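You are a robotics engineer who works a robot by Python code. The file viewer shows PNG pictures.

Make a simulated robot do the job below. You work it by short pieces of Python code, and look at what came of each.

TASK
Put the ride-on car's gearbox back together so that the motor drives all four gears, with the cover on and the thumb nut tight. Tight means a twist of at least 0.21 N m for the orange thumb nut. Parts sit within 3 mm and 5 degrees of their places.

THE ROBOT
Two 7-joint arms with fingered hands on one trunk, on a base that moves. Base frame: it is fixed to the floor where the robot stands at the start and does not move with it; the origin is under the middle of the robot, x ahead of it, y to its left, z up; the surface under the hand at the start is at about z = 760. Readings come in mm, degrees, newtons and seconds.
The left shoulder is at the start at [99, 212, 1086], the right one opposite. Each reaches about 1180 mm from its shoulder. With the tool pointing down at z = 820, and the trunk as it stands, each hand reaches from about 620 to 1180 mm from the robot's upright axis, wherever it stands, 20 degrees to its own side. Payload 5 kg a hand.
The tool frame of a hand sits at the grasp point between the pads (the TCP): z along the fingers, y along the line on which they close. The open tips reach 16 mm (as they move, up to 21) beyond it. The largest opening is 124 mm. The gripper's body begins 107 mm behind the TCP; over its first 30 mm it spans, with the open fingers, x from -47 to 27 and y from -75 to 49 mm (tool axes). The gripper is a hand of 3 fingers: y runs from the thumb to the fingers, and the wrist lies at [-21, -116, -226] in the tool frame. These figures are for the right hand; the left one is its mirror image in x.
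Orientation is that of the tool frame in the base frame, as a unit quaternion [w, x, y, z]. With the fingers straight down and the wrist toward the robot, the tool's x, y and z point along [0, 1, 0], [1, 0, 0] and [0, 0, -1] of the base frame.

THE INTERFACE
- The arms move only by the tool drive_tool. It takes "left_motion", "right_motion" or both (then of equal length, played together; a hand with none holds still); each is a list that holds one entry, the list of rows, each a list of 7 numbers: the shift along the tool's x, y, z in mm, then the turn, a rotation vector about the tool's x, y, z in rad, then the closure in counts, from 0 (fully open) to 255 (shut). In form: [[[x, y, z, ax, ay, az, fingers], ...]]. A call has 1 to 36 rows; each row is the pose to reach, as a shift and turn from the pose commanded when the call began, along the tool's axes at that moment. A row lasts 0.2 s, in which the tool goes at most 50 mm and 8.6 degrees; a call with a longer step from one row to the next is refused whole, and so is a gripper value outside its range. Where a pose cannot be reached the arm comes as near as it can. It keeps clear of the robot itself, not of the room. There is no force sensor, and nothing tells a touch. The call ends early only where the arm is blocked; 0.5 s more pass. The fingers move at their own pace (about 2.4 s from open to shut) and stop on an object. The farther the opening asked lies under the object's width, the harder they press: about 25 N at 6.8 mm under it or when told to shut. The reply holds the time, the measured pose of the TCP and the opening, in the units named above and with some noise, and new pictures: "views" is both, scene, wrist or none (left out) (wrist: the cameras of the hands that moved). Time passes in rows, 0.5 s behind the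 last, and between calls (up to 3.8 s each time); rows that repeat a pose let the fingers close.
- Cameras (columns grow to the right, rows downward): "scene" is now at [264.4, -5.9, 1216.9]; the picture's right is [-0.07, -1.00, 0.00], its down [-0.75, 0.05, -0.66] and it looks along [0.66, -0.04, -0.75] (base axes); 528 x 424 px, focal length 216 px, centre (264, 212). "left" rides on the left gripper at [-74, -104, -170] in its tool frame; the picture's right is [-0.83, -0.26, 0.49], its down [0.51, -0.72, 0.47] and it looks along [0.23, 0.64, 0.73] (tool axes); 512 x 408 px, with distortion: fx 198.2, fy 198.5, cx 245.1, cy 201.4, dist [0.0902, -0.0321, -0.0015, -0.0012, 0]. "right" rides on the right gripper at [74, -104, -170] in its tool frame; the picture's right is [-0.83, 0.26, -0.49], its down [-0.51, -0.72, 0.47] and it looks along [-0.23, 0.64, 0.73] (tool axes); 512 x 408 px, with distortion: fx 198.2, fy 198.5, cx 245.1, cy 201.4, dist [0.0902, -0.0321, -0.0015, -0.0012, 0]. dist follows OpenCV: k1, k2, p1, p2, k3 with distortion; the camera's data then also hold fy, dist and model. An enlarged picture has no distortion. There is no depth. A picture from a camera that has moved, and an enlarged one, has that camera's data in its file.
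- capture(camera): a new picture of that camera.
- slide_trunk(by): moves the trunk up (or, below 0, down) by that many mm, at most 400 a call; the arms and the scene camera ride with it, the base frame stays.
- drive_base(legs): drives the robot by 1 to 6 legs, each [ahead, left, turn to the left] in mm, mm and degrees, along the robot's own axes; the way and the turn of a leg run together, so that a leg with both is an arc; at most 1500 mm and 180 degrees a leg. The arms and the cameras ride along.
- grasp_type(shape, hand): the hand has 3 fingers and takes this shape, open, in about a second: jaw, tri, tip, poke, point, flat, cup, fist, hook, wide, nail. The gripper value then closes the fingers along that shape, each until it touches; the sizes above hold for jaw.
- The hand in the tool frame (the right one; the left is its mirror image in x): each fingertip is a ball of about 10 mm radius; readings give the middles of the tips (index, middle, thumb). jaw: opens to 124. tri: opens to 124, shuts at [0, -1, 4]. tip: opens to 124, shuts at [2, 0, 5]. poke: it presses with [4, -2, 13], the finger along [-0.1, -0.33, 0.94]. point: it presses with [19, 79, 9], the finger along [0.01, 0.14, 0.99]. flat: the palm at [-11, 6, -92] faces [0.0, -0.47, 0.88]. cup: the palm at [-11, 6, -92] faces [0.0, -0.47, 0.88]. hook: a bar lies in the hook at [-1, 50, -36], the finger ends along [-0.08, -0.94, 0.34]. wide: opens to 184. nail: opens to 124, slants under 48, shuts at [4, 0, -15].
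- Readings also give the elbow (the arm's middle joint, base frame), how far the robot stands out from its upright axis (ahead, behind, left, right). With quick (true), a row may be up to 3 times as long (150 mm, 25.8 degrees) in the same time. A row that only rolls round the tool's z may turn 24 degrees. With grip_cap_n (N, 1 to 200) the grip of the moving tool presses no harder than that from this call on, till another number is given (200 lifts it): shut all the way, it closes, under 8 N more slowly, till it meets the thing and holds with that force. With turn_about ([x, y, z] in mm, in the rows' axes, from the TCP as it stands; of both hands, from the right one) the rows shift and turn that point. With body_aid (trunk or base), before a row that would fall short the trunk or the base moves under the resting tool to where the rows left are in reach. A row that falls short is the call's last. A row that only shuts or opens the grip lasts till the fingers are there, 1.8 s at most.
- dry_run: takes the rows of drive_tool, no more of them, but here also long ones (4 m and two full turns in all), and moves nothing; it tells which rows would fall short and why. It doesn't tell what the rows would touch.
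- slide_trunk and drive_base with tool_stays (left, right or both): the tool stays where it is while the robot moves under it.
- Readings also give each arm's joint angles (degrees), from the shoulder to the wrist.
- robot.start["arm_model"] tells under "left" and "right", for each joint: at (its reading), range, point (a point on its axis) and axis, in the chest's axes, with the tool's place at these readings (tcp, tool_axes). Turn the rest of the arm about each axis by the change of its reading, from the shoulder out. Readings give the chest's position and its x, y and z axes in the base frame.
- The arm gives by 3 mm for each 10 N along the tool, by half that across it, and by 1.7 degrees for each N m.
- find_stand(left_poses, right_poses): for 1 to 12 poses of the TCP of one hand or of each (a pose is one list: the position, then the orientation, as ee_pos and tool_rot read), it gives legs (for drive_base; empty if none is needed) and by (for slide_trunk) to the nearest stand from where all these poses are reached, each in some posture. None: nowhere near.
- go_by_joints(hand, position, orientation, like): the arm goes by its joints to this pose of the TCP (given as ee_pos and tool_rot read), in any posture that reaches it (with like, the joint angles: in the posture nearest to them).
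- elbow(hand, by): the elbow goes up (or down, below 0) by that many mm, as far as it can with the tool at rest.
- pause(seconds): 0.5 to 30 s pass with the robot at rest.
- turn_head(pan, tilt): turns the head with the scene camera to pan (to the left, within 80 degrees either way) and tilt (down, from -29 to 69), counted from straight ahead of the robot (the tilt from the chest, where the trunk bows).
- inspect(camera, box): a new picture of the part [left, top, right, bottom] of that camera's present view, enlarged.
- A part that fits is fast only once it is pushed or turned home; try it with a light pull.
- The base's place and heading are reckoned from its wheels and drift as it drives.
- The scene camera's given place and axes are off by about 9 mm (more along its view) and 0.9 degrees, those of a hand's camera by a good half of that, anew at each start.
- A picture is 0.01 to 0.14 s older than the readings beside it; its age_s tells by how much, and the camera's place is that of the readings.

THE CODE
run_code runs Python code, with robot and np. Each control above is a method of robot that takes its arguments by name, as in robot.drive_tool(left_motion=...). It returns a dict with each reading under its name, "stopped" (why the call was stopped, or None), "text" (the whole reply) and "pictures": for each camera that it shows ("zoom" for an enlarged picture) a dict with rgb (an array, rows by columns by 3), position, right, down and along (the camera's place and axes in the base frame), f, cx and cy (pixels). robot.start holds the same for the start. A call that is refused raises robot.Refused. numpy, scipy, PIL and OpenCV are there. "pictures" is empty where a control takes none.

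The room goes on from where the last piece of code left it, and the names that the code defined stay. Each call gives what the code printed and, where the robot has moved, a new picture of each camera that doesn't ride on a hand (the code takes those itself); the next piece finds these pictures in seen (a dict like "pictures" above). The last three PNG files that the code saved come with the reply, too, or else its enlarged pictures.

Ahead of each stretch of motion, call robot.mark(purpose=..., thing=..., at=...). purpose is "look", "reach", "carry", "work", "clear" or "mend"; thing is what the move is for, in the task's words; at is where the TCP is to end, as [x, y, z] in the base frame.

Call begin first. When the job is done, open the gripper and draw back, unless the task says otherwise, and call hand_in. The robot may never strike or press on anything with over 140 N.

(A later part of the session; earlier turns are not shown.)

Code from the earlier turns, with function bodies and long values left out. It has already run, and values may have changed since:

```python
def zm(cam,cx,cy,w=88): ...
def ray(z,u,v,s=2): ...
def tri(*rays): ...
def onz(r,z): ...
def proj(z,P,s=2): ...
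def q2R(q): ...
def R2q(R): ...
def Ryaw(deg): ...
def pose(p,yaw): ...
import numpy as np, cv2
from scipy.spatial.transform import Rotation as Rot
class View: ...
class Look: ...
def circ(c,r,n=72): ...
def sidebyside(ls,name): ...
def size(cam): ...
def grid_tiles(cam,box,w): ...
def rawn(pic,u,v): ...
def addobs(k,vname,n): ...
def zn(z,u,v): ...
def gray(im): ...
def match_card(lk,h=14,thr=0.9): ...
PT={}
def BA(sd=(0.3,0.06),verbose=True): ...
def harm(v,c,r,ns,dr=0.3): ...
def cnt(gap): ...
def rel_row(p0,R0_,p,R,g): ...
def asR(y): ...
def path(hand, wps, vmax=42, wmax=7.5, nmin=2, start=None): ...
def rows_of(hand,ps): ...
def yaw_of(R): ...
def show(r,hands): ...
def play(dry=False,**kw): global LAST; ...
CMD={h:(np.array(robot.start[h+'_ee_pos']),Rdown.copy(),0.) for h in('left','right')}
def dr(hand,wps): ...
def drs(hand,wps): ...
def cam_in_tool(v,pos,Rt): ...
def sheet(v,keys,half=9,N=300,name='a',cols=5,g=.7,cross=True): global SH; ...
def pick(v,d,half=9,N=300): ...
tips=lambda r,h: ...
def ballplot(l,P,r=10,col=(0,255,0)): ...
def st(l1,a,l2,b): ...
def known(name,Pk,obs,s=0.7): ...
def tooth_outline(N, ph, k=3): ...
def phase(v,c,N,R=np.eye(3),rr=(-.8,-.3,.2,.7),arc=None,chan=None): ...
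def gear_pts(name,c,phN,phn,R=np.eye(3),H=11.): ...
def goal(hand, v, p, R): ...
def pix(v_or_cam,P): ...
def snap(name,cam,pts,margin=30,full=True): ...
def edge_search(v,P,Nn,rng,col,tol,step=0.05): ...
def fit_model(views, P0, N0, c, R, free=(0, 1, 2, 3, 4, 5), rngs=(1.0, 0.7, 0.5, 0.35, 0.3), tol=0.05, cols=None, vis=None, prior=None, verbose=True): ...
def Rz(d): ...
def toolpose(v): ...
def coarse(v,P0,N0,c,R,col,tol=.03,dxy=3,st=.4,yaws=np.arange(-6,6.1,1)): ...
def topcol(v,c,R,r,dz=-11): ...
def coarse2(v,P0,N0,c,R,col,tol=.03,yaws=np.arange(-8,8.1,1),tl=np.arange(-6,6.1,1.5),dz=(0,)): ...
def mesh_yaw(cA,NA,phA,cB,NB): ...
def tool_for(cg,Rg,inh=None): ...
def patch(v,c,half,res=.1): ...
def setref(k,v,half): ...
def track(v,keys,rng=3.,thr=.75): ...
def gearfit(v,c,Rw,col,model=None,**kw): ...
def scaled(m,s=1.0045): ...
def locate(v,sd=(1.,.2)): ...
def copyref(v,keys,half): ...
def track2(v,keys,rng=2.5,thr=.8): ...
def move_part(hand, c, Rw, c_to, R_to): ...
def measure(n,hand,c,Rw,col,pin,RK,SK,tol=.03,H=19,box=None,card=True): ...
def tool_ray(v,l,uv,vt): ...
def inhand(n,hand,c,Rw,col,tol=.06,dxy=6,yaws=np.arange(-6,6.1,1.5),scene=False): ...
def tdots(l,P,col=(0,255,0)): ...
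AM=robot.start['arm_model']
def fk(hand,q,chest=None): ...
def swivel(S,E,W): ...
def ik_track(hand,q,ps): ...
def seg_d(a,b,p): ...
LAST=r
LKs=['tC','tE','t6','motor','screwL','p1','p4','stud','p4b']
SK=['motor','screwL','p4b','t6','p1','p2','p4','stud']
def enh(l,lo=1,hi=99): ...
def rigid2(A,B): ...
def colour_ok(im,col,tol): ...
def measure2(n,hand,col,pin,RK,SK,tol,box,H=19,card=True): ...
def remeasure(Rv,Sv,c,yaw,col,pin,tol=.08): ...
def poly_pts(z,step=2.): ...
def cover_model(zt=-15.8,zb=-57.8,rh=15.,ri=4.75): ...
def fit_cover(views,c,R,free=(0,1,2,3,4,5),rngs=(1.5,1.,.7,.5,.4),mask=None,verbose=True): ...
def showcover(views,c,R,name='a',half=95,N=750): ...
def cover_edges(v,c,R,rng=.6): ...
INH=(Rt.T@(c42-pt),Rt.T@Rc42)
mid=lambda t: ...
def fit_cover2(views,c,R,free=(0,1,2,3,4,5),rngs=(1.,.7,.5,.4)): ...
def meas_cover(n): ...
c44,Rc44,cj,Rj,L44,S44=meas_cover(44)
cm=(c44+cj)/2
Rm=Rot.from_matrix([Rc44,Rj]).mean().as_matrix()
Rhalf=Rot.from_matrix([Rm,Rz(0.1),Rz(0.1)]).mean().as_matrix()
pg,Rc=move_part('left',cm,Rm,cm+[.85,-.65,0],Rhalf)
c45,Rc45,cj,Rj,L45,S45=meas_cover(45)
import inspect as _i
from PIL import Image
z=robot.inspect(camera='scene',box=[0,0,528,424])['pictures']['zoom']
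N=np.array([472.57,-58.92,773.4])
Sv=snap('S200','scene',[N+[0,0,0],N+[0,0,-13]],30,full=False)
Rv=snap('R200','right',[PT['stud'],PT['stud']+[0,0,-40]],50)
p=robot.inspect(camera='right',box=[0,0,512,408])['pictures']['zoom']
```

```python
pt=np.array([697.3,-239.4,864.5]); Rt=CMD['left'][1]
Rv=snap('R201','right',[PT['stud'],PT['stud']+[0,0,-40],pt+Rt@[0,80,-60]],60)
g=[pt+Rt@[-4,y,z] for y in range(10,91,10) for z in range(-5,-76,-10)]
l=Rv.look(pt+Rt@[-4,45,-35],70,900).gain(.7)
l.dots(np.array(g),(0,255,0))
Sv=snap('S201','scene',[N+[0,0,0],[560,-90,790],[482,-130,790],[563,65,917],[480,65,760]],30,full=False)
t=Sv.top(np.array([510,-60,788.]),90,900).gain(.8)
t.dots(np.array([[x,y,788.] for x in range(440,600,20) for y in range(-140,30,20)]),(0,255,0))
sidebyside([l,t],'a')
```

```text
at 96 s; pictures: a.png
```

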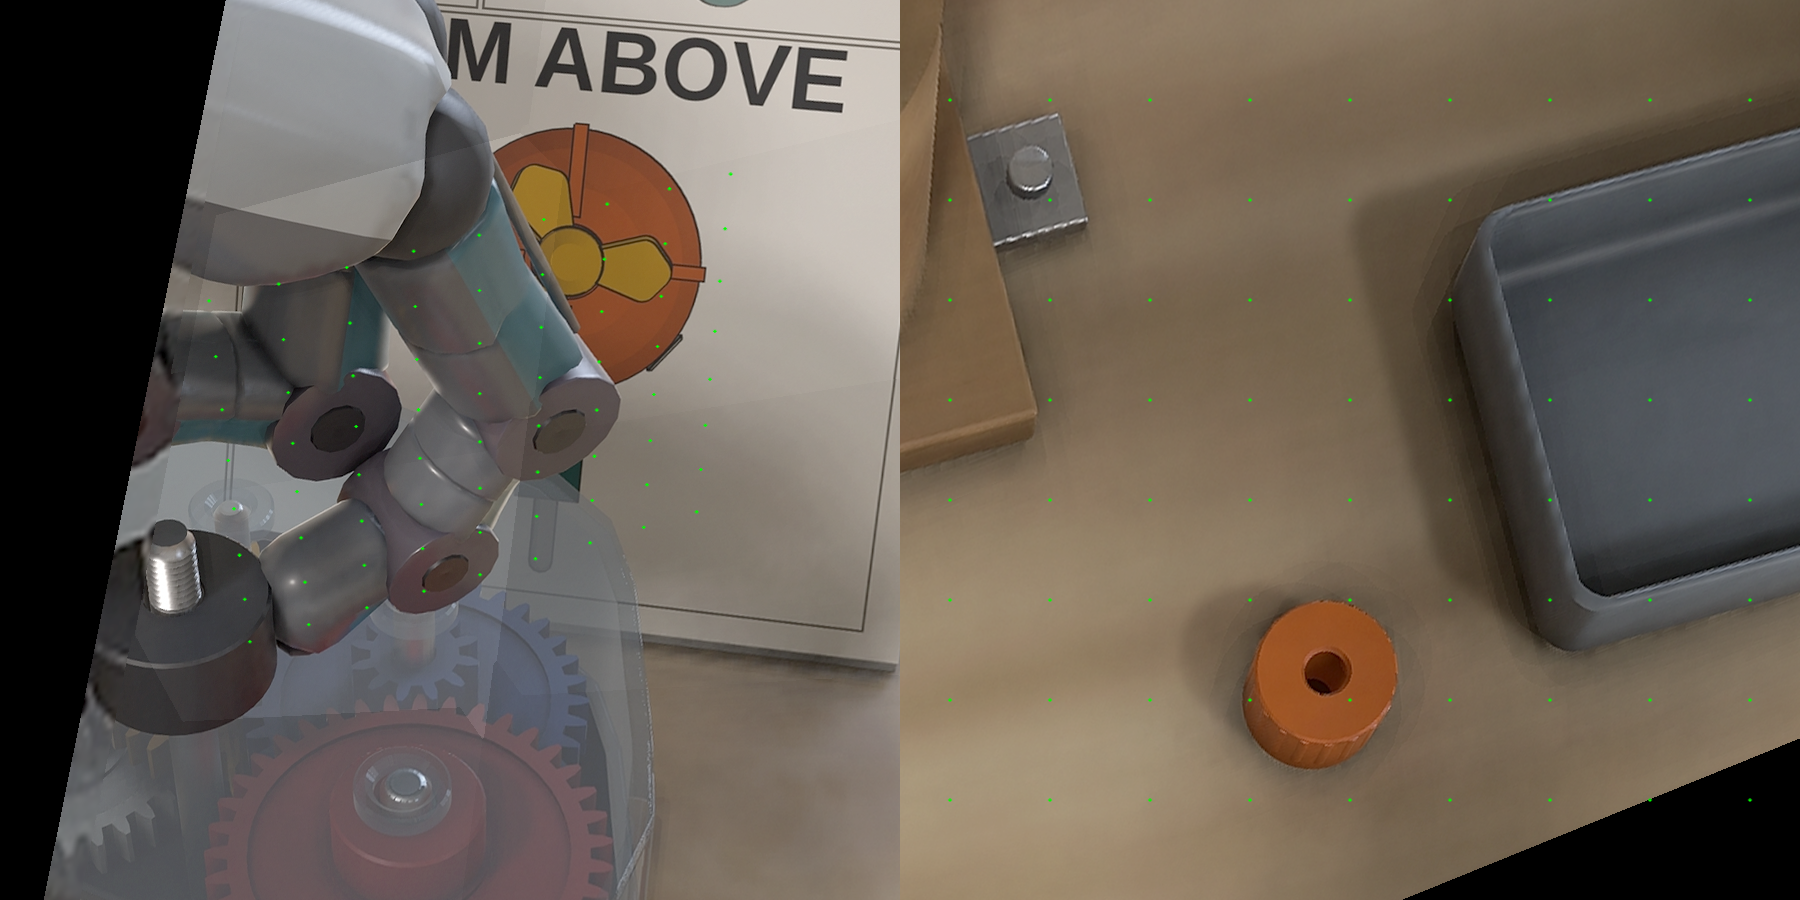

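```python
qL=np.array(LAST['left_joint angles'])
S_=PT['stud']
for y in [5,15,25,35]:
    print(y, drs('left',[((697,-240,925),-45),((600,-165,900),-15),((N[0],N[1],830),y),((N[0],N[1],755),y),((N[0],N[1],830),y),((600,-165,930),y+30),((S_[0],S_[1],930),80),((S_[0],S_[1],890),80)]))
wp=[((697,-240,925),-45),((640,-195,920),-28),((580,-145,900),-10),((520,-95,860),8),((N[0],N[1],810),20),((N[0],N[1],755),20),((N[0],N[1],830),20),((540,-115,900),35),((600,-165,930),50),((S_[0],S_[1],930),70),((S_[0],S_[1],890),70)]+[((S_[0],S_[1],888),y) for y in range(40,-241,-35)]
o=ik_track('left',qL,[(np.array(p,float),Ryaw(y),0) for p,y in wp])
print(AM['left']['range'])
```

```text
5 every row is in reach
15 every row is in reach
25 every row is in reach
35 every row is in reach
[ 697. -240.  925.] err 0.0 elbow [ 563.  294. 1173.] wrist [ 630. -143. 1150.] sw 99 [138.  14. -95. 101.  73. -60.  49.]
[ 640. -195.  920.] err 0.0 elbow [ 554.  319. 1188.] wrist [ 548. -122. 1145.] sw 101 [140.  17. -95. 114.  65. -71.  75.]
[ 580. -145.  900.] err 0.0 elbow [ 551.  326. 1194.] wrist [ 470. -104. 1125.] sw 103 [141.  18. -97. 125.  63. -85. 100.]
[520. -95. 860.] err 0.0 elbow [ 557.  314. 1179.] wrist [ 402.  -90. 1085.] sw 103 [ 139.   17. -100.  134.   64.  -99.  125.]
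[473. -59. 810.] err 0.0 elbow [ 567.  297. 1140.] wrist [ 356.  -79. 1035.] sw 102 [ 134.   14. -104.  139.   65. -107.  143.]
[473. -59. 755.] err 0.0 elbow [ 572.  288. 1104.] wrist [356. -79. 980.] sw 102 [ 130.   13. -110.  138.   58. -105.  145.]
[473. -59. 830.] err 0.0 elbow [ 565.  300. 1153.] wrist [ 356.  -79. 1055.] sw 102 [ 136.   15. -101.  139.   67. -107.  143.]
[ 540. -115.  900.] err 0.0 elbow [ 565.  255. 1185.] wrist [ 433. -164. 1125.] sw 102 [ 139.    9.  -94.  123.   79. -112.  145.]
[ 600. -165.  930.] err 0.0 elbow [ 563.  197. 1204.] wrist [ 509. -240. 1155.] sw 104 [ 141.    3.  -94.  106.   85. -115.  149.]
[ 692. -242.  930.] err 0.0 elbow [ 546.   88. 1204.] wrist [ 632. -343. 1155.] sw 109 [ 142.  -11. -100.   75.   91. -115.  150.]
[ 692. -242.  890.] err 0.0 elbow [ 551.   87. 1184.] wrist [ 632. -343. 1115.] sw 109 [ 140.  -11. -102.   76.   90. -113.  152.]
[ 692. -242.  888.] err 0.0 elbow [ 555.  132. 1208.] wrist [ 590. -300. 1113.] sw 112 [ 143.   -5. -103.   88.   79. -101.  131.]
[ 692. -242.  888.] err 0.0 elbow [ 558.  199. 1219.] wrist [ 575. -231. 1113.] sw 112 [ 144.    3. -104.   99.   69.  -82.  105.]
[ 692. -242.  888.] err 0.0 elbow [ 560.  266. 1204.] wrist [ 602. -165. 1113.] sw 108 [ 142.   11. -103.  103.   67.  -61.   72.]
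[ 692. -242.  888.] err 0.0 elbow [ 565.  303. 1145.] wrist [ 663. -128. 1113.] sw 98 [134.  15. -96.  98.  84. -50.  22.]
[ 692. -242.  888.] err 0.0 elbow [ 573.  279. 1068.] wrist [ 733. -131. 1113.] sw 84 [124.  12. -83.  86. 105. -63. -30.]
[ 692. -242.  888.] err 0.0 elbow [ 577.  209. 1048.] wrist [ 789. -175. 1113.] sw 78 [121.   4. -78.  71. 116. -85. -68.]
[ 692. -242.  888.] err 0.0 elbow [ 570.  126. 1061.] wrist [ 810. -243. 1113.] sw 78 [ 123.   -6.  -79.   57.  117. -107. -100.]
[ 692. -242.  888.] err 0.0 elbow [ 552.   64. 1136.] wrist [ 788. -310. 1113.] sw 103 [ 134.  -14. -100.   50.  127. -115. -138.]
[ 692. -242.  888.] err 0.4 elbow [ 533.   37. 1187.] wrist [ 731. -352. 1113.] sw 119 [ 141.  -17. -111.   55.  122. -115. -172.]
[[-66.0, 170.0], [-23.0, 147.0], [-147.0, 147.0], [2.0, 144.0], [-164.0, 164.0], [-115.0, 115.0], [-172.0, 172.0]]
at 96 s; pictures: scene
```

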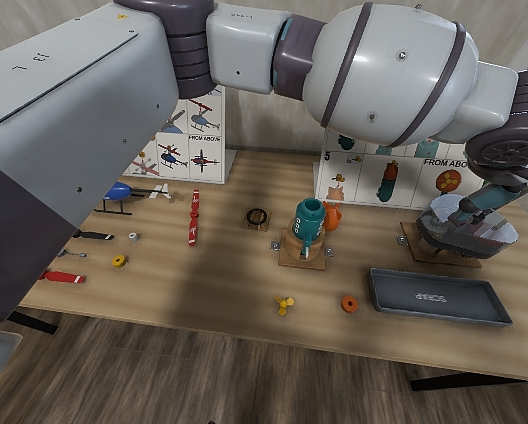

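```python
p0,R0,_=CMD['left']
robot.mark(purpose='clear',thing='cover',at=[697,-240,915])
ps=[(p0,R0,168.)]+[(p0+[0,0,d],R0,168.) for d in (6,18,34,51)]
r=play(left=ps)
print(r['text'][:900] if isinstance(r,dict) else r)
Sv=snap('S202','scene',[PT['p1'],PT['p4']+[0,0,50],PT['screwL'],PT['stud']+[0,0,30]],28,full=False)
Rv=snap('R202','right',[PT['stud'],PT['p4'],PT['p3'],PT['p4']+[0,-40,-50]],40)
sidebyside([Sv.look(PT['stud']-[0,0,45],95,800).gain(.8),Rv.look(PT['stud']-[0,20,45],85,800).gain(.7)],'a')
```

```text
5 rows
left pos [ 696.7 -239.3  913.7] cmd [ 696.95 -239.64  914.89] yaw -44.73 z-axis [1.82 0.39] gap 41.5 tips [[-2.2, 31.2, -13.7], [12.8, -3.7, -57.2], [-2.6, -31.7, -16.4]] 
   q [137.0, 14.1, -95.9, 102.2, 69.5, -59.2, 51.7] elbow [563.0, 293.2, 1173.7]
t 98.5 stopped None chest [82.1, -0.0, 1099.7] base [2.5, -2.1, -0.2]
clock: 98.5
left_ee_pos: [696.7, -239.3, 913.7]
left_tool_rot: [0.003, 0.923, 0.385, 0.016]
left_finger_gap: 41.5
left_shape: nail
left_fingertips: [[-2.2, 31.2, -13.7], [12.8, -3.7, -57.2], [-2.6, -31.7, -16.4]]
left_joint angles: [137.0, 14.1, -95.9, 102.2, 69.5, -59.2, 51.7]
left_elbow: [563.0, 293.2, 1173.7]
right_ee_pos: [588.5, -472.7, 924.2]
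right_tool_rot: [0.001, 0.818, 0.575, 0.001]
right_finger_gap: 41.5
right_shape: nail
right_fingertips: [[3.3, 30.5, -14.7], [-13.8, -3.8, -56.5], [2.7, -32.5, -15.7]]
right_joint angles: [88.2, 95.5, -44.9, 130.9, -114.5, 73.5, -119.4]
right_elbow: [99.3, -688.7, 1119.4]
left joints allow a turn about the tool's z of: [190.0, -150.0]
trunk travel left (down, up): [-275.0, 288.0]
robot x, y, heading: [2.5, -2.1, -0.2]
stands out: [758.0, 297.0, 360.0, 774.0]
chest position: [82.1, -0.0, 1099.7]
chest axes: [[0.8076, 0.0, -0.5897], [0.0, 1.0, 0
at 98 s; pictures: scene, a.png
```

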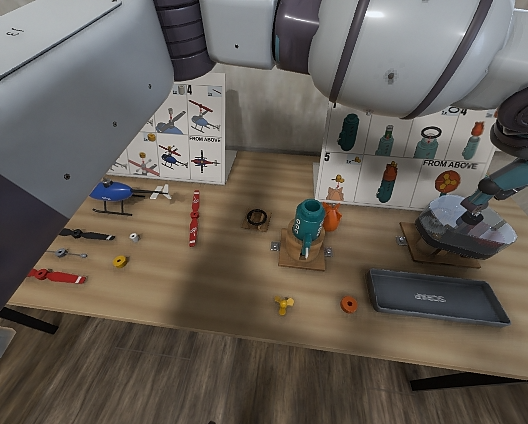

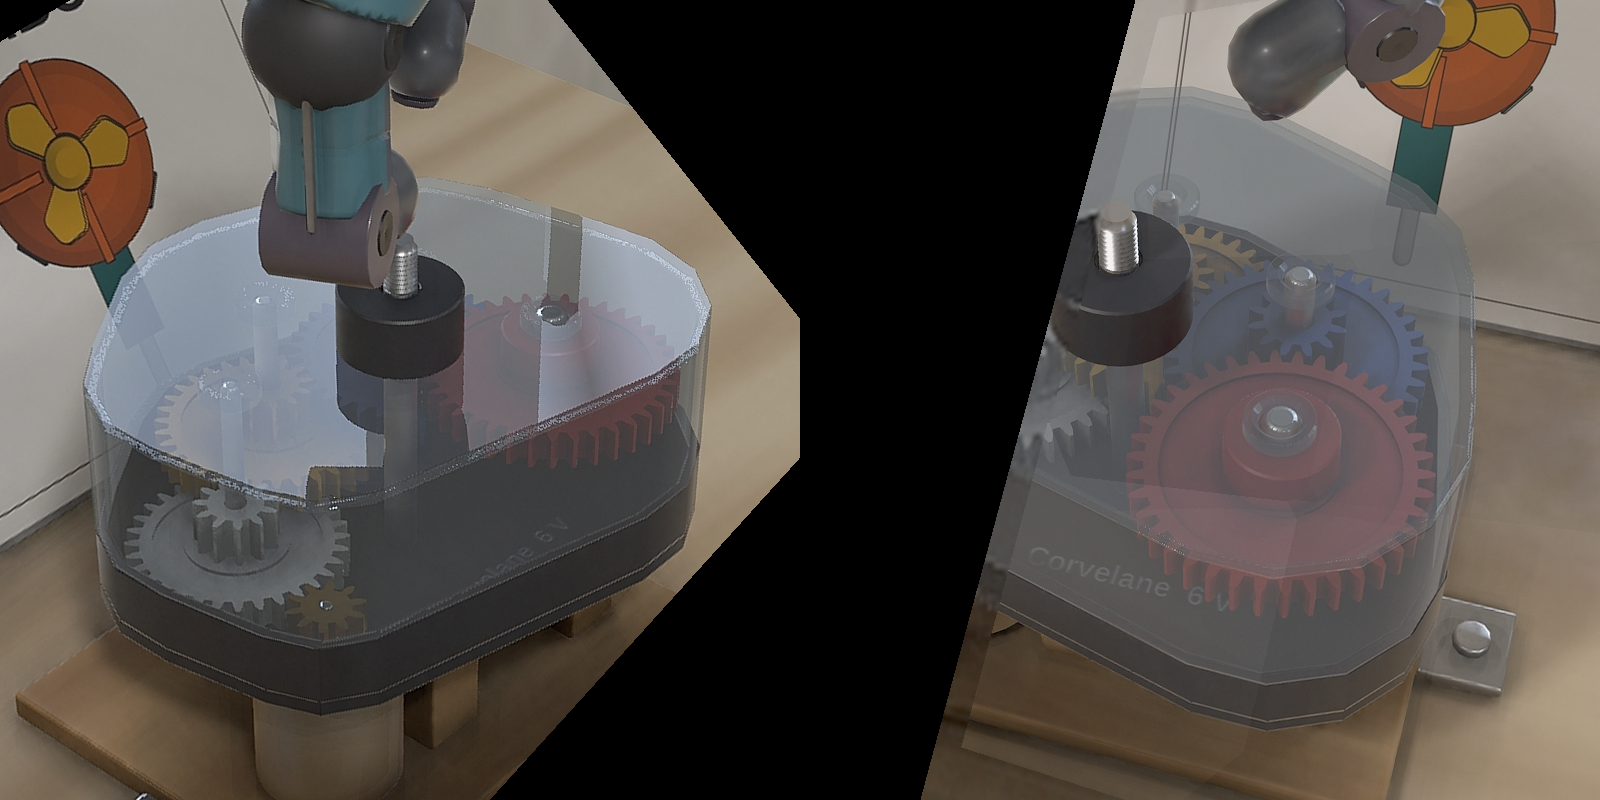

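```python
Lv=View('L203','left',grid_tiles('left',(170,100,490,408),86),read=LAST)
track2(Lv,LKs,3.5,.7); track2(Sv,SK,2.5,.7); locate(Lv); locate(Sv,(.5,.06))
pt,Rt=toolpose(Lv); print(pt-CMD['left'][0])
c0=np.array([PT['stud'][0],PT['stud'][1],886.3]); 
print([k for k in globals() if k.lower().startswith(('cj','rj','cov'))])
try:
    print(cj,Rj)
    cj2,Rj2=fit_cover2([Lv,Sv],cj,Rj); print(cj2,Rj2); showcover([Lv,Sv],cj2,Rj2)
except Exception as e: print(e)
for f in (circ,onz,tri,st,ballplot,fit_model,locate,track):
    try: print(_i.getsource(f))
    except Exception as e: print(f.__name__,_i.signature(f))
```

```text
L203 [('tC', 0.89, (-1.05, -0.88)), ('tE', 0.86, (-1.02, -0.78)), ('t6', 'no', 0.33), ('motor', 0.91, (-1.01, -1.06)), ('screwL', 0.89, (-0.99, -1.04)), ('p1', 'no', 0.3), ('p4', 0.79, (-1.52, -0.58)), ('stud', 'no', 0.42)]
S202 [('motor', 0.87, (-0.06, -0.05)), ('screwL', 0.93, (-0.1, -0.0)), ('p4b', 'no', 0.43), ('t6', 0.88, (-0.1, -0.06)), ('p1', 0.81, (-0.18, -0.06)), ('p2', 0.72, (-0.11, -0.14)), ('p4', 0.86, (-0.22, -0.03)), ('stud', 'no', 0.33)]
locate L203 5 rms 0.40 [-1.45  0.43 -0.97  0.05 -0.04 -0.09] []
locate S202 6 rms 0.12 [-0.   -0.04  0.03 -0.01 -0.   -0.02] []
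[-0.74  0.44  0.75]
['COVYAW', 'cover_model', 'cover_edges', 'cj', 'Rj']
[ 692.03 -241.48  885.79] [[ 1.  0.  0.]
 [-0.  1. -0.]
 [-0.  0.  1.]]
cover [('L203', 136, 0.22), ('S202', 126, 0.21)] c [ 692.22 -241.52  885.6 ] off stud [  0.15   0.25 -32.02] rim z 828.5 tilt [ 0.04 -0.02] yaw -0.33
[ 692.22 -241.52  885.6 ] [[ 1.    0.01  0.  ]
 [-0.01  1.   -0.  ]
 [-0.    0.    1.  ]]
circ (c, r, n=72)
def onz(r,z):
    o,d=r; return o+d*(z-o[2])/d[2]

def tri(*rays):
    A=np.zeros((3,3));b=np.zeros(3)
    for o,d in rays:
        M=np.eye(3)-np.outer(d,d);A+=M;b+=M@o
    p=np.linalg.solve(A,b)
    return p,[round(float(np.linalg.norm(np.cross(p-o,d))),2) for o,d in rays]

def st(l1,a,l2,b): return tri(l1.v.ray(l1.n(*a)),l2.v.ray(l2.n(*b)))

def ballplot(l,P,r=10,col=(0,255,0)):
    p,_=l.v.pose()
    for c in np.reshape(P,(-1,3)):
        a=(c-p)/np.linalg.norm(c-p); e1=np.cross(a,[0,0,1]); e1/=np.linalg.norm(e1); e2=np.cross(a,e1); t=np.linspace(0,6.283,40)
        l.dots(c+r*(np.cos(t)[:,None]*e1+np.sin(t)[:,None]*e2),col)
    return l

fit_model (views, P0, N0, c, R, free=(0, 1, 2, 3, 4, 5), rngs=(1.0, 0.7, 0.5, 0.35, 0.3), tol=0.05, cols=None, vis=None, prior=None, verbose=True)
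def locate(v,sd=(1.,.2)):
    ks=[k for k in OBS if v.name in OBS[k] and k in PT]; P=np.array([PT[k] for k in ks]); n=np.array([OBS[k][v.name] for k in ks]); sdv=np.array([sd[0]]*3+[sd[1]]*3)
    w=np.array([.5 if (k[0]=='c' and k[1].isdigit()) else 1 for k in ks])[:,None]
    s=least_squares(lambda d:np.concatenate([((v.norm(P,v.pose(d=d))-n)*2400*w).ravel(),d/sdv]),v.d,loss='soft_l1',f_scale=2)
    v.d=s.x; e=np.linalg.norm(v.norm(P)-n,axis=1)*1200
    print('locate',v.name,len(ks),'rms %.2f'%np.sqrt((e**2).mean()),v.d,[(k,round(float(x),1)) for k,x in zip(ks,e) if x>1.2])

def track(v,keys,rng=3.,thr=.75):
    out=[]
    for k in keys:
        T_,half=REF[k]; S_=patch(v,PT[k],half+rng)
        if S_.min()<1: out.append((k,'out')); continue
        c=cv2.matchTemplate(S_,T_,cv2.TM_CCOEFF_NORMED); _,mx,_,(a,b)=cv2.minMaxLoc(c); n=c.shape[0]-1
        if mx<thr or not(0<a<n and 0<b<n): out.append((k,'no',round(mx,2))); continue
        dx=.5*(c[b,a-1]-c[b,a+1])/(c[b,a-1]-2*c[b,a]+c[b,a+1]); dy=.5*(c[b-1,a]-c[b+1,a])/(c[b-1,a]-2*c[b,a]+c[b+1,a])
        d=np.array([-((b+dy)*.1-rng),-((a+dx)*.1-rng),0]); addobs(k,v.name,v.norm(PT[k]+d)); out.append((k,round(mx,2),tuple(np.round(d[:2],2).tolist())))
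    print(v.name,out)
at 98 s; pictures: a.png
```

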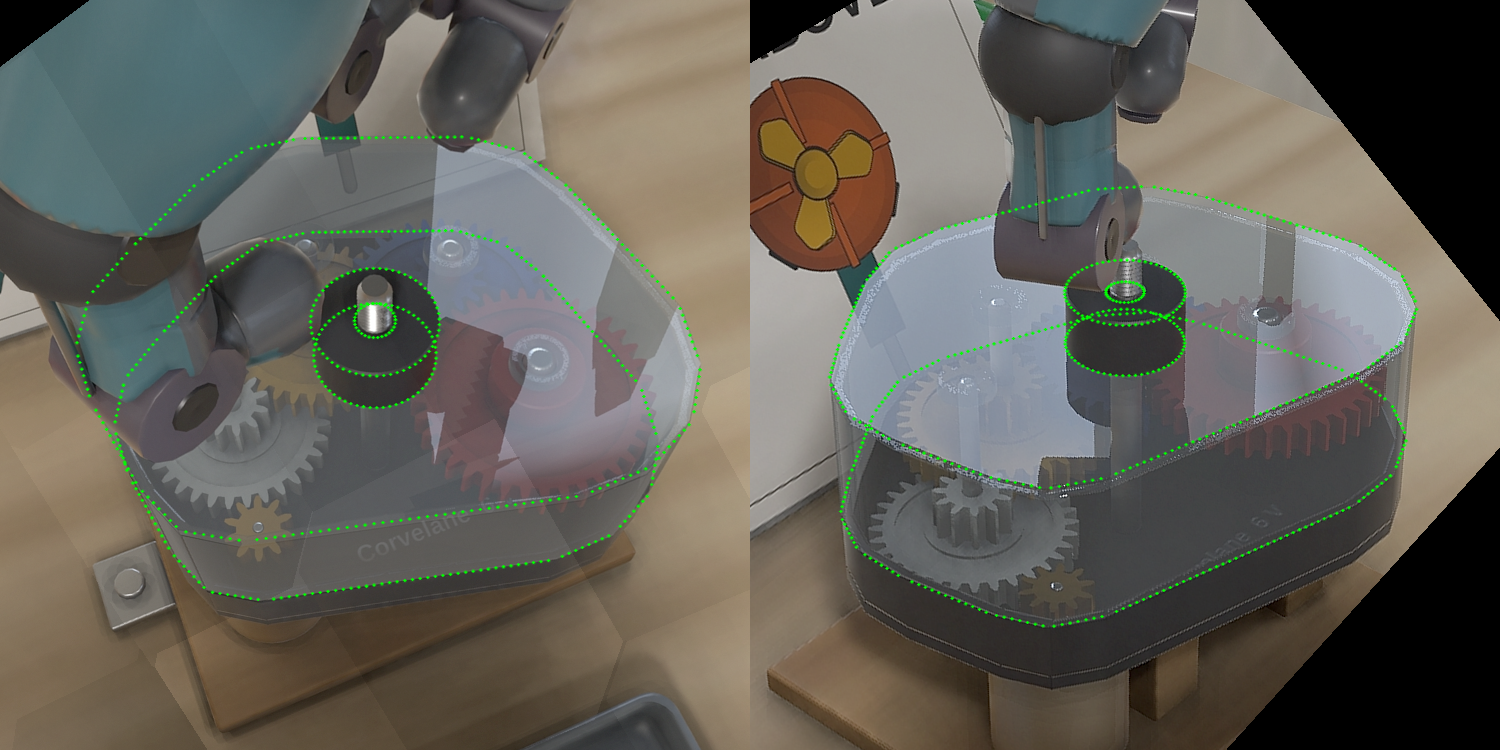

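```python
print(INH[0])
PC=np.array([-3.5,-1.,0])
R20=Ryaw(20)
pn=N-R20@PC; pn[2]=781
robot.mark(purpose='reach',thing='orange thumb nut',at=[float(pn[0]),float(pn[1]),755.])
ps=path('left',[((650,-203,918),-31,168),((585,-150,897),-11,168),((520,-97,855),8,168),((pn[0]+8,pn[1]-6,812),18,168),(pn,20,168)],vmax=40,wmax=7.5,nmin=1)
for p,R_,g in ps: print(np.round(p),round(yaw_of(R_),1),g)
print(play(left=ps,dry=True))
```

```text
[ -4.7   -1.24 -19.25]
[ 686. -231.  917.] -41.5 168.0
[ 666. -215.  918.] -35.6 168.0
[ 642. -197.  918.] -28.7 168.0
[ 620. -179.  912.] -21.7 168.0
[ 597. -160.  903.] -14.8 168.0
[ 574. -141.  892.] -7.8 168.0
[ 550. -122.  878.] -0.5 168.0
[ 526. -102.  860.] 6.3 168.0
[503. -81. 840.] 12.5 168.0
[482. -63. 815.] 17.6 168.0
[474. -57. 793.] 19.5 168.0
[472. -55. 781.] 20.0 168.0
12 rows: every row is in reach
left fingertips at the last pose, as now bent (base frame): [[502.0, -47.0, 795.0], [464.0, -44.0, 838.0], [443.0, -68.0, 797.0]]
{'stopped': None, 'text': 'every row is in reach\nleft fingertips at the last pose, as now bent (base frame): [[502.0, -47.0, 795.0], [464.0, -44.0, 838.0], [443.0, -68.0, 797.0]]', 'every row is in reach': '', 'left fingertips at the last pose, as now bent (base frame)': [[502.0, -47.0, 795.0], [464.0, -44.0, 838.0], [443.0, -68.0, 797.0]], 'pictures': {}}
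at 98 s; pictures: scene
```

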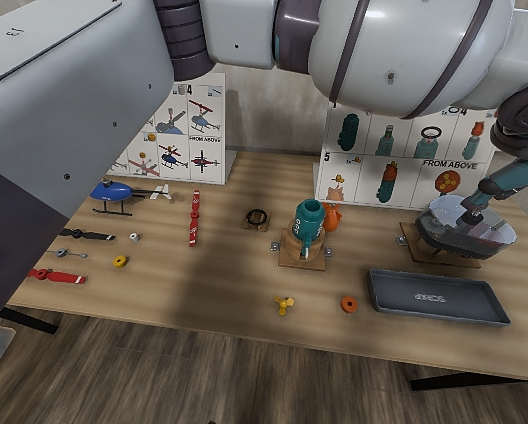

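```python
r=play(left=ps)
Lv=snap('L204','left',[N,N+[0,0,-13]],70)
Sv=snap('S204','scene',[N,N+[0,0,40]],35,full=False)
def nutdots(l,c,R=np.eye(3),col=(0,255,0),h=13.,rr=15.):
    t=np.linspace(0,2*np.pi,60,endpoint=False); e=np.c_[np.cos(t),np.sin(t),0*t]
    return l.dots(np.vstack([c+(rr*e)@R.T,c+(4.5*e[::3])@R.T,c+(rr*e-[0,0,h])@R.T]),col)
sidebyside([nutdots(v.look(N+[0,0,5],55,800).gain(.8),N) for v in (Lv,Sv)],'a')
p=robot.inspect(camera='left',box=[0,0,512,408])['pictures']['zoom']
Image.fromarray(p['rgb']).save('b.png')
```

```text
12 rows
left pos [470.7 -54.1 783.9] cmd [472.31 -55.29 781.  ] yaw 20.20 z-axis [ 0.12 -0.23] gap 41.5 tips [[-2.2, 31.2, -13.7], [12.8, -3.7, -57.2], [-2.6, -31.7, -16.4]] 
   q [134.8, 13.3, -109.6, 139.0, 61.6, -103.0, 146.6] elbow [568.5, 286.4, 1150.5]
t 101.3 stopped None chest [82.7, -0.3, 1100.0] base [2.5, -2.1, -0.2]
at 101 s; pictures: scene, a.png, b.png
```

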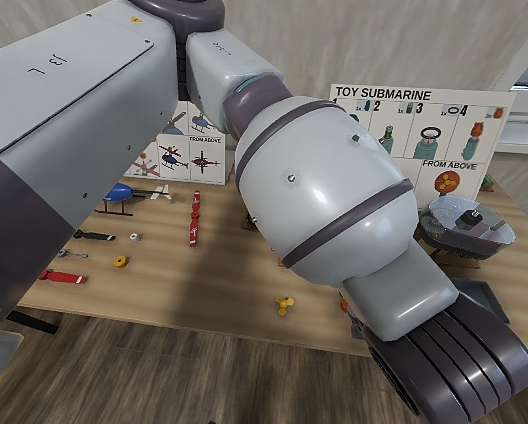

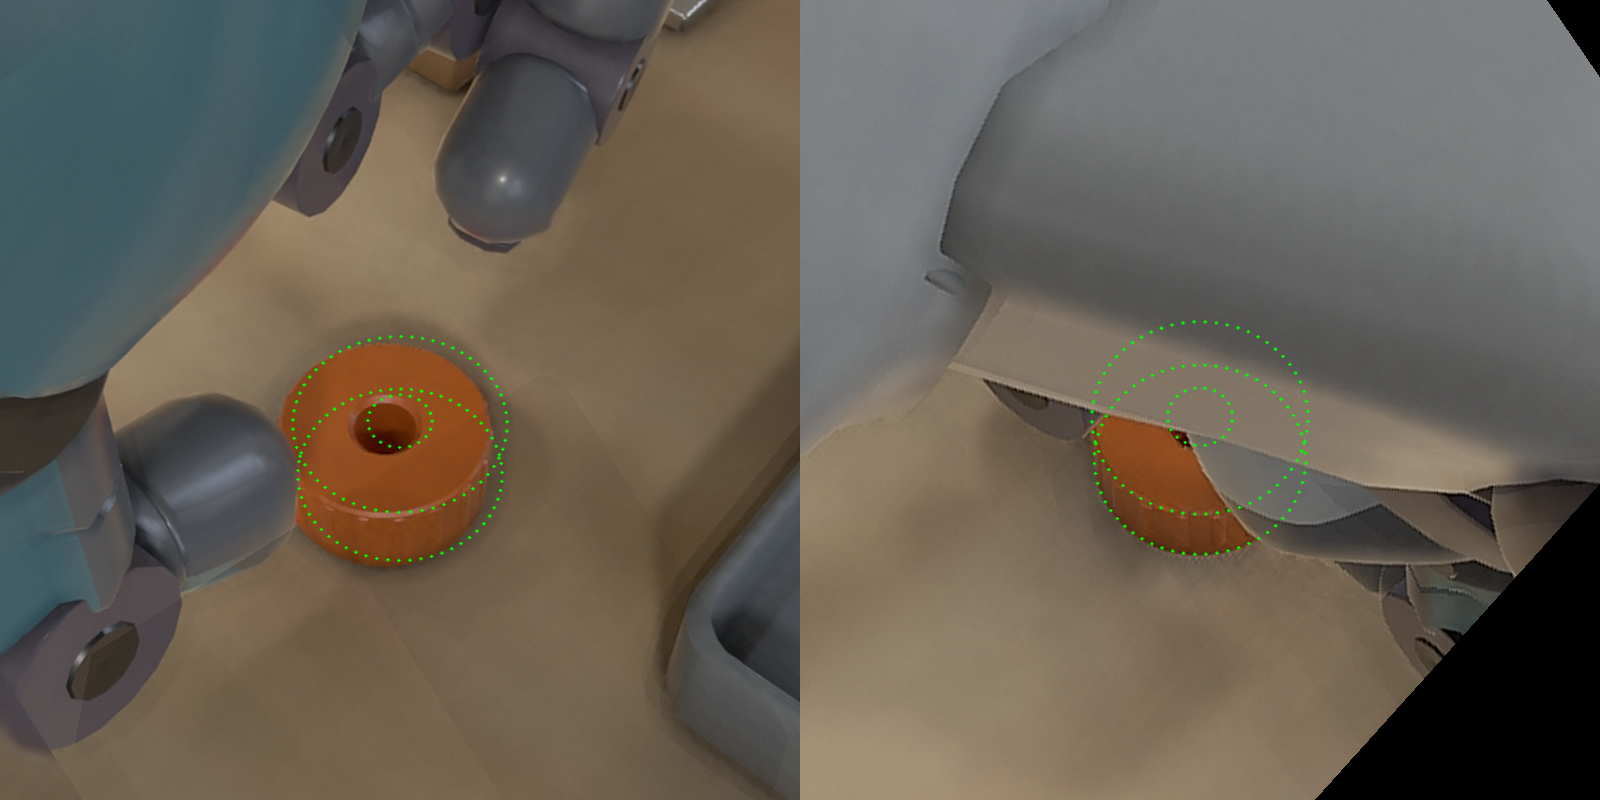

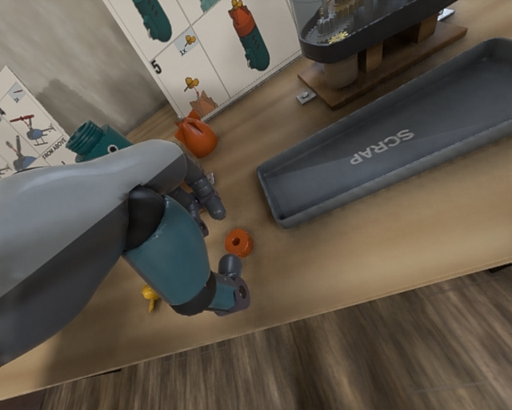

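```python
print([m for m in dir(Lv) if not m.startswith('__')]); l=Lv.look(N,25,600); print([m for m in dir(l) if not m.startswith('__')])
c=robot.capture(camera='left'); print({k:v for k,v in c.items() if k not in ('pictures','text')}); print(c['pictures']['left']['position'], Lv.p0)
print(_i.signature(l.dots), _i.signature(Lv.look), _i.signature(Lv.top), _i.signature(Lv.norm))
S0=snap('S205','scene',[N],10,full=False)
sidebyside([Lv.top(N,22,880).gain(.8),Lv.look(N-[0,0,6],22,880).gain(.8)],'a')
```

```text
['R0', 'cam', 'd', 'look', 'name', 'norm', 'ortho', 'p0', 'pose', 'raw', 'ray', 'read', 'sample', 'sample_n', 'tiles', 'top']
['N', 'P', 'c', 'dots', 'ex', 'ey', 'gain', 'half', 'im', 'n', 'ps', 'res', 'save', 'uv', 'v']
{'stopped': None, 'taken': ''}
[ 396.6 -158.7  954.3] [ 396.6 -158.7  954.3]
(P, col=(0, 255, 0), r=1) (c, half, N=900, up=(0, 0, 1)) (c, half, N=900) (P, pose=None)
at 101 s; pictures: a.png
```

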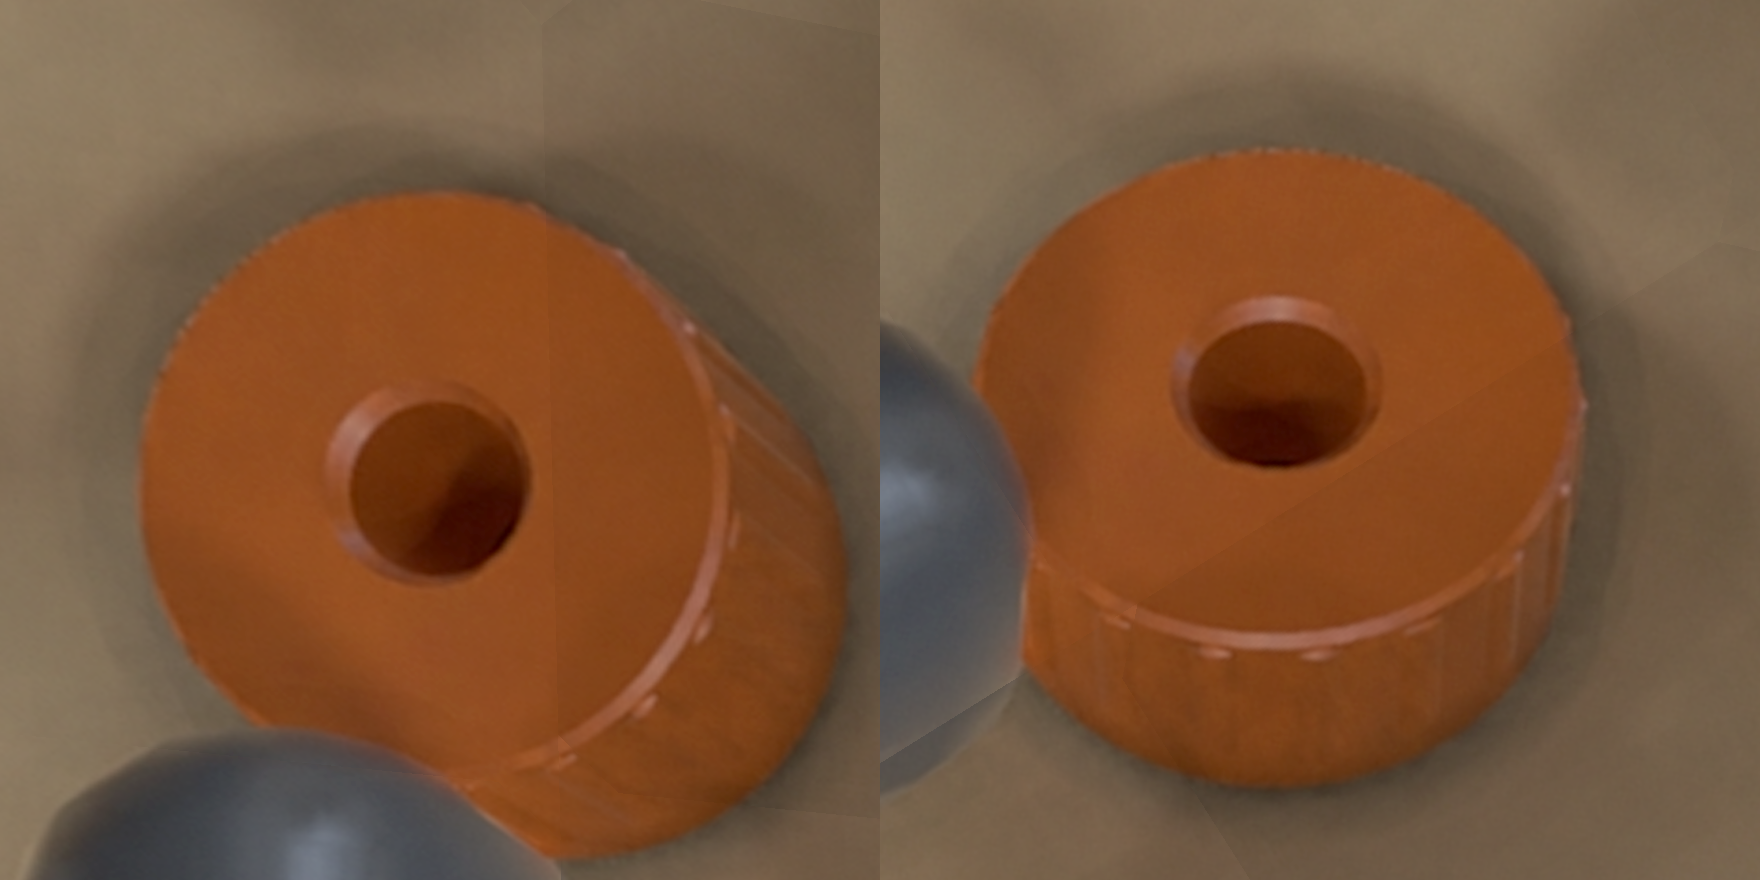

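```python
from scipy.optimize import least_squares
from scipy.ndimage import map_coordinates, gaussian_filter, gaussian_filter1d
NM=dict(r=15.,ch=.7,h=13.,rh=4.4,hc=.8)
def nut_pts(v,c,Rw,M):
    # model edge points with outward neighbours; kind 0: orange against other, 1: dark hole against orange
    p,_=v.pose(); d=Rw.T@(p-c); az=np.arctan2(d[1],d[0]); out=[]
    def ring(r,z,a,kind):
        e=np.c_[np.cos(a),np.sin(a),0*a]; out.append((r*e+[0,0,z],np.c_[-e[:,1],e[:,0],0*a],kind*np.ones(len(a))))
    ring(M['r']-M['ch']*.5,-M['ch']*.4,az+np.radians(np.linspace(105,255,40)),0)
    ring(M['r']-M['ch']*.5,-M['h']+M['ch']*.4,az+np.radians(np.linspace(-75,75,40)),0)
    ring(M['rh'],-M['hc'],az+np.radians(np.linspace(0,350,36)),1)
    P=np.vstack([o[0] for o in out]); T=np.vstack([o[1] for o in out]); K=np.concatenate([o[2] for o in out])
    return P,T,K
def fit_nut(views,c,Rw=np.eye(3),free=(0,1),M=None,mfree=(),rngs=(2.5,1.2,.7,.5),verbose=True):
    M=dict(NM if M is None else M); c=np.array(c,float); Rw=np.array(Rw)
    for rng in rngs:
        obs=[]
        for v in views:
            l=v.look(c-Rw[:,2]*6,26,780); im=gaussian_filter(np.asarray(l.im,float),(1,1,0)); s=780/52.
            og=(im[...,0]-im[...,2])/(im.sum(2)+8); br=np.log(im[...,0]+5)
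            P,T,K=nut_pts(v,c,Rw,M); uv=l.uv(c+P@Rw.T); t=l.uv(c+(P+.1*T)@Rw.T)-uv; t/=np.linalg.norm(t,axis=1)[:,None]; n=np.c_[t[:,1],-t[:,0]]
            ctr=np.where(K[:,None]==0,l.uv((c-Rw[:,2]*6)[None]),l.uv(c[None])); n*=np.sign(((uv-ctr)*n).sum(1))[:,None]
            ss=np.arange(-rng*s-3,rng*s+3.1,.5); X=uv[:,None]+n[:,None]*ss[None,:,None]
            a=map_coordinates(og,[X[...,1],X[...,0]],order=1); b=map_coordinates(br,[X[...,1],X[...,0]],order=1)
            g=np.where(K[:,None]==0,-gaussian_filter1d(a,3,axis=1,order=1)*3,gaussian_filter1d(b,3,axis=1,order=1))
            j=g[:,6:-6].argmax(1)+6; gm=g[np.arange(len(j)),j]; ok=(gm>.012)&(j>6)&(j<len(ss)-7)
            obs.append((v,l,ok,uv+n*ss[j][:,None],n,s))
        def un(x):
            d=np.zeros(5); d[list(free)]=x[:len(free)]; M2=dict(M)
            for k,dx in zip(mfree,x[len(free):]): M2[k]+=dx
            return c+d[:3],Rot.from_rotvec(np.radians([d[3],d[4],0])).as_matrix()@Rw,M2
        def f(x):
            c2,R2,M2=un(x); o=[]
            for v,l,ok,U,n,s in obs:
                P,_,_=nut_pts(v,c,Rw,M2); o.append((((l.uv(c2+P@R2.T)-U)*n).sum(1)/s)[ok])
            return np.concatenate(o)
        sol=least_squares(f,np.zeros(len(free)+len(mfree)),loss='cauchy',f_scale=max(.08,rng/8)); e=f(sol.x); c,Rw,M=un(sol.x)
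    if verbose: print('nut',np.round(c,2),'tilt',np.round(np.degrees(Rw[:2,2]),2),'n',len(e),'med %.3f'%np.median(abs(e)),{k:round(M[k],2) for k in mfree})
    return c,Rw,M
def shownut(views,c,Rw,name='a',half=30,Np=800):
    sidebyside([v.look(c-[0,0,6],half,Np).gain(.8).dots(c+nut_pts(v,c,Rw,NM)[0]@Rw.T,(0,255,0)) for v in views],name)
S200=snap('S200b','scene',[N],10,full=False) if False else None
cL,_,M=fit_nut([Lv],N+[-2,.6,0],mfree=('r','h','rh','hc')); NM.update(M)
shownut([Lv],cL,np.eye(3))
pt,Rt=toolpose(Lv); print('tool',pt,'cmd',CMD['left'][0],'axis',np.degrees(Rt[:2,2]),yaw_of(Rt)); print('in tool',Rt.T@(cL-pt))
```

```text
nut [470.33 -58.38 773.4 ] tilt [0. 0.] n 112 med 0.032 {'r': np.float64(15.08), 'h': np.float64(13.79), 'rh': np.float64(4.36), 'hc': np.float64(0.61)}
tool [468.32 -54.17 783.78] cmd [472.31 -55.29 781.  ] axis [-0.03 -0.32] 20.02378391936177
in tool [-4.59  0.47 10.4 ]
at 101 s; pictures: a.png
```

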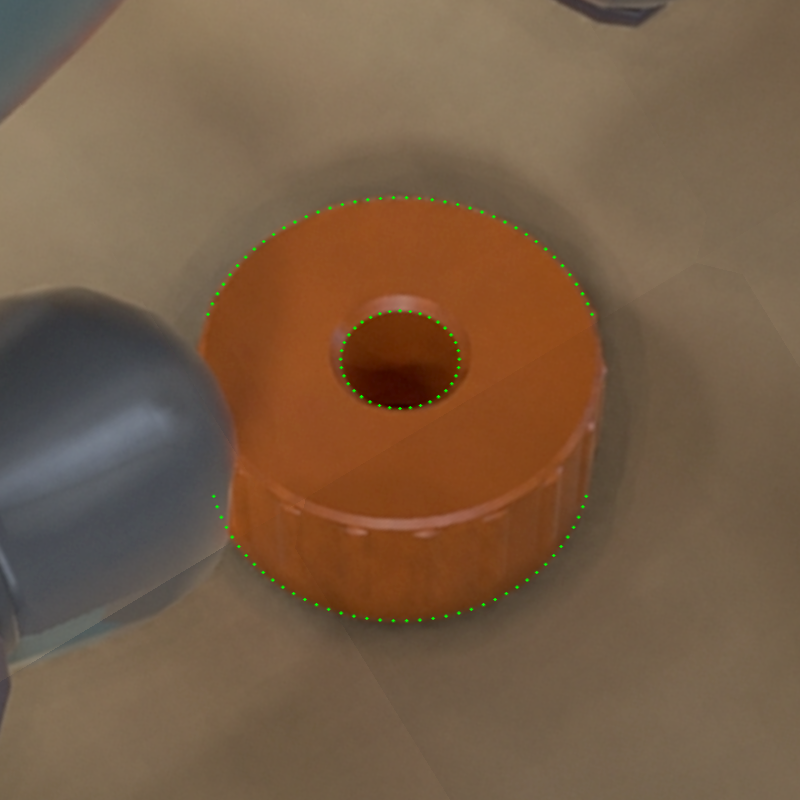

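```python
NM.update(r=15.0,h=13.8,rh=4.34)
cL,_,_=fit_nut([Lv],cL,free=(0,1,2))
pc,Rc,_=CMD['left']
want=np.array([-4.3,-1.])
cn=np.array([469.96,-58.9,774.3])
tg=cn-R20@[want[0],want[1],0]
d=tg-pt; d[2]=0; print(d)
pg=pc+d; pg[2]=753.3
ps=[(pc+(pg-pc)*[min(1,2*s),min(1,2*s),s],R20,168.) for s in (.35,.68,.9,1.)]
r=play(left=ps)
Lv2=snap('L206','left',[N,N+[0,0,-13]],60)
c2,_,_=fit_nut([Lv2],cn,free=(0,1,2)); pt2,Rt2=toolpose(Lv2); print('in tool',Rt2.T@(c2-pt2),pt2)
shownut([Lv2],c2,np.eye(3),half=45)
```

```text
nut [470.06 -58.79 774.14] tilt [0. 0.] n 112 med 0.034 {}
[ 1.1  -0.35  0.  ]
4 rows
left pos [474.2 -56.1 754.2] cmd [473.42 -55.64 753.3 ] yaw 19.95 z-axis [ 0.19 -0.13] gap 42.1 tips [[-4.1, 31.0, -16.1], [12.8, -3.7, -57.2], [-2.6, -31.7, -16.4]] 
   q [132.9, 12.5, -112.5, 137.7, 58.2, -102.1, 147.1] elbow [570.6, 282.5, 1134.3]
t 102.2 stopped None chest [82.9, -0.3, 1099.7] base [2.5, -2.1, -0.2]
nut [470.39 -57.39 774.39] tilt [0. 0.] n 110 med 0.035 {}
in tool [ -2.23  -2.64 -17.58] [472.17 -54.46 756.81]
at 102 s; pictures: scene, a.png
```

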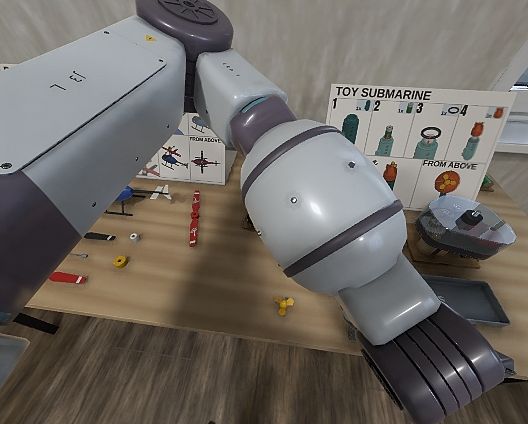

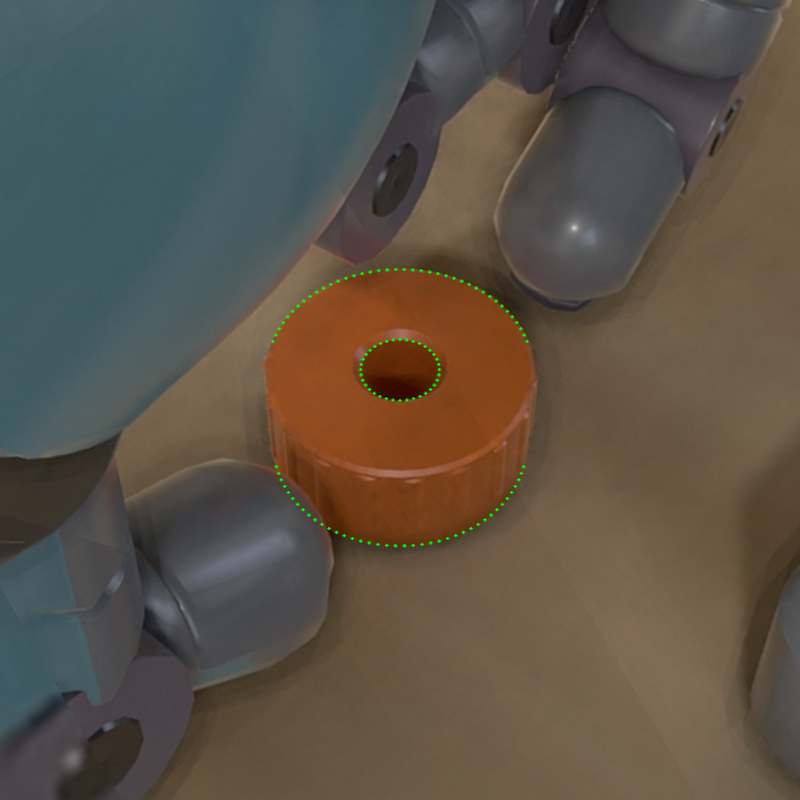

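```python
pg=CMD['left'][0].copy()
ps=[(pg+[0,0,.7],R20,255.),(pg+[0,0,.7],R20,255.),(pg+[0,0,.7],R20,255.)]
r=play(left=ps,grip_cap_n=7)
Lv3=snap('L207','left',[N,N+[0,0,-13]],60)
c3,R3,_=fit_nut([Lv3],c2,free=(0,1,2,3,4)); pt3,Rt3=toolpose(Lv3); print('in tool',Rt3.T@(c3-pt3),pt3)
shownut([Lv3],c3,R3,half=45)
```

```text
3 rows
left pos [474.4 -56.1 754.3] cmd [473.42 -55.64 754.  ] yaw 20.11 z-axis [ 0.25 -0.04] gap 26.6 tips [[-5.1, 20.1, -15.4], [12.8, -3.7, -57.2], [-2.9, -25.7, -16.0]] 
   q [132.9, 12.5, -112.5, 137.6, 58.2, -102.1, 147.1] elbow [570.6, 282.5, 1134.3]
t 103.3 stopped None chest [82.9, -0.2, 1099.7] base [2.5, -2.1, -0.2]
nut [471.75 -57.1  774.46] tilt [-0.09  0.33] n 96 med 0.030 {}
in tool [ -2.37  -1.63 -17.58] [472.53 -54.38 756.87]
at 103 s; pictures: scene, a.png
```

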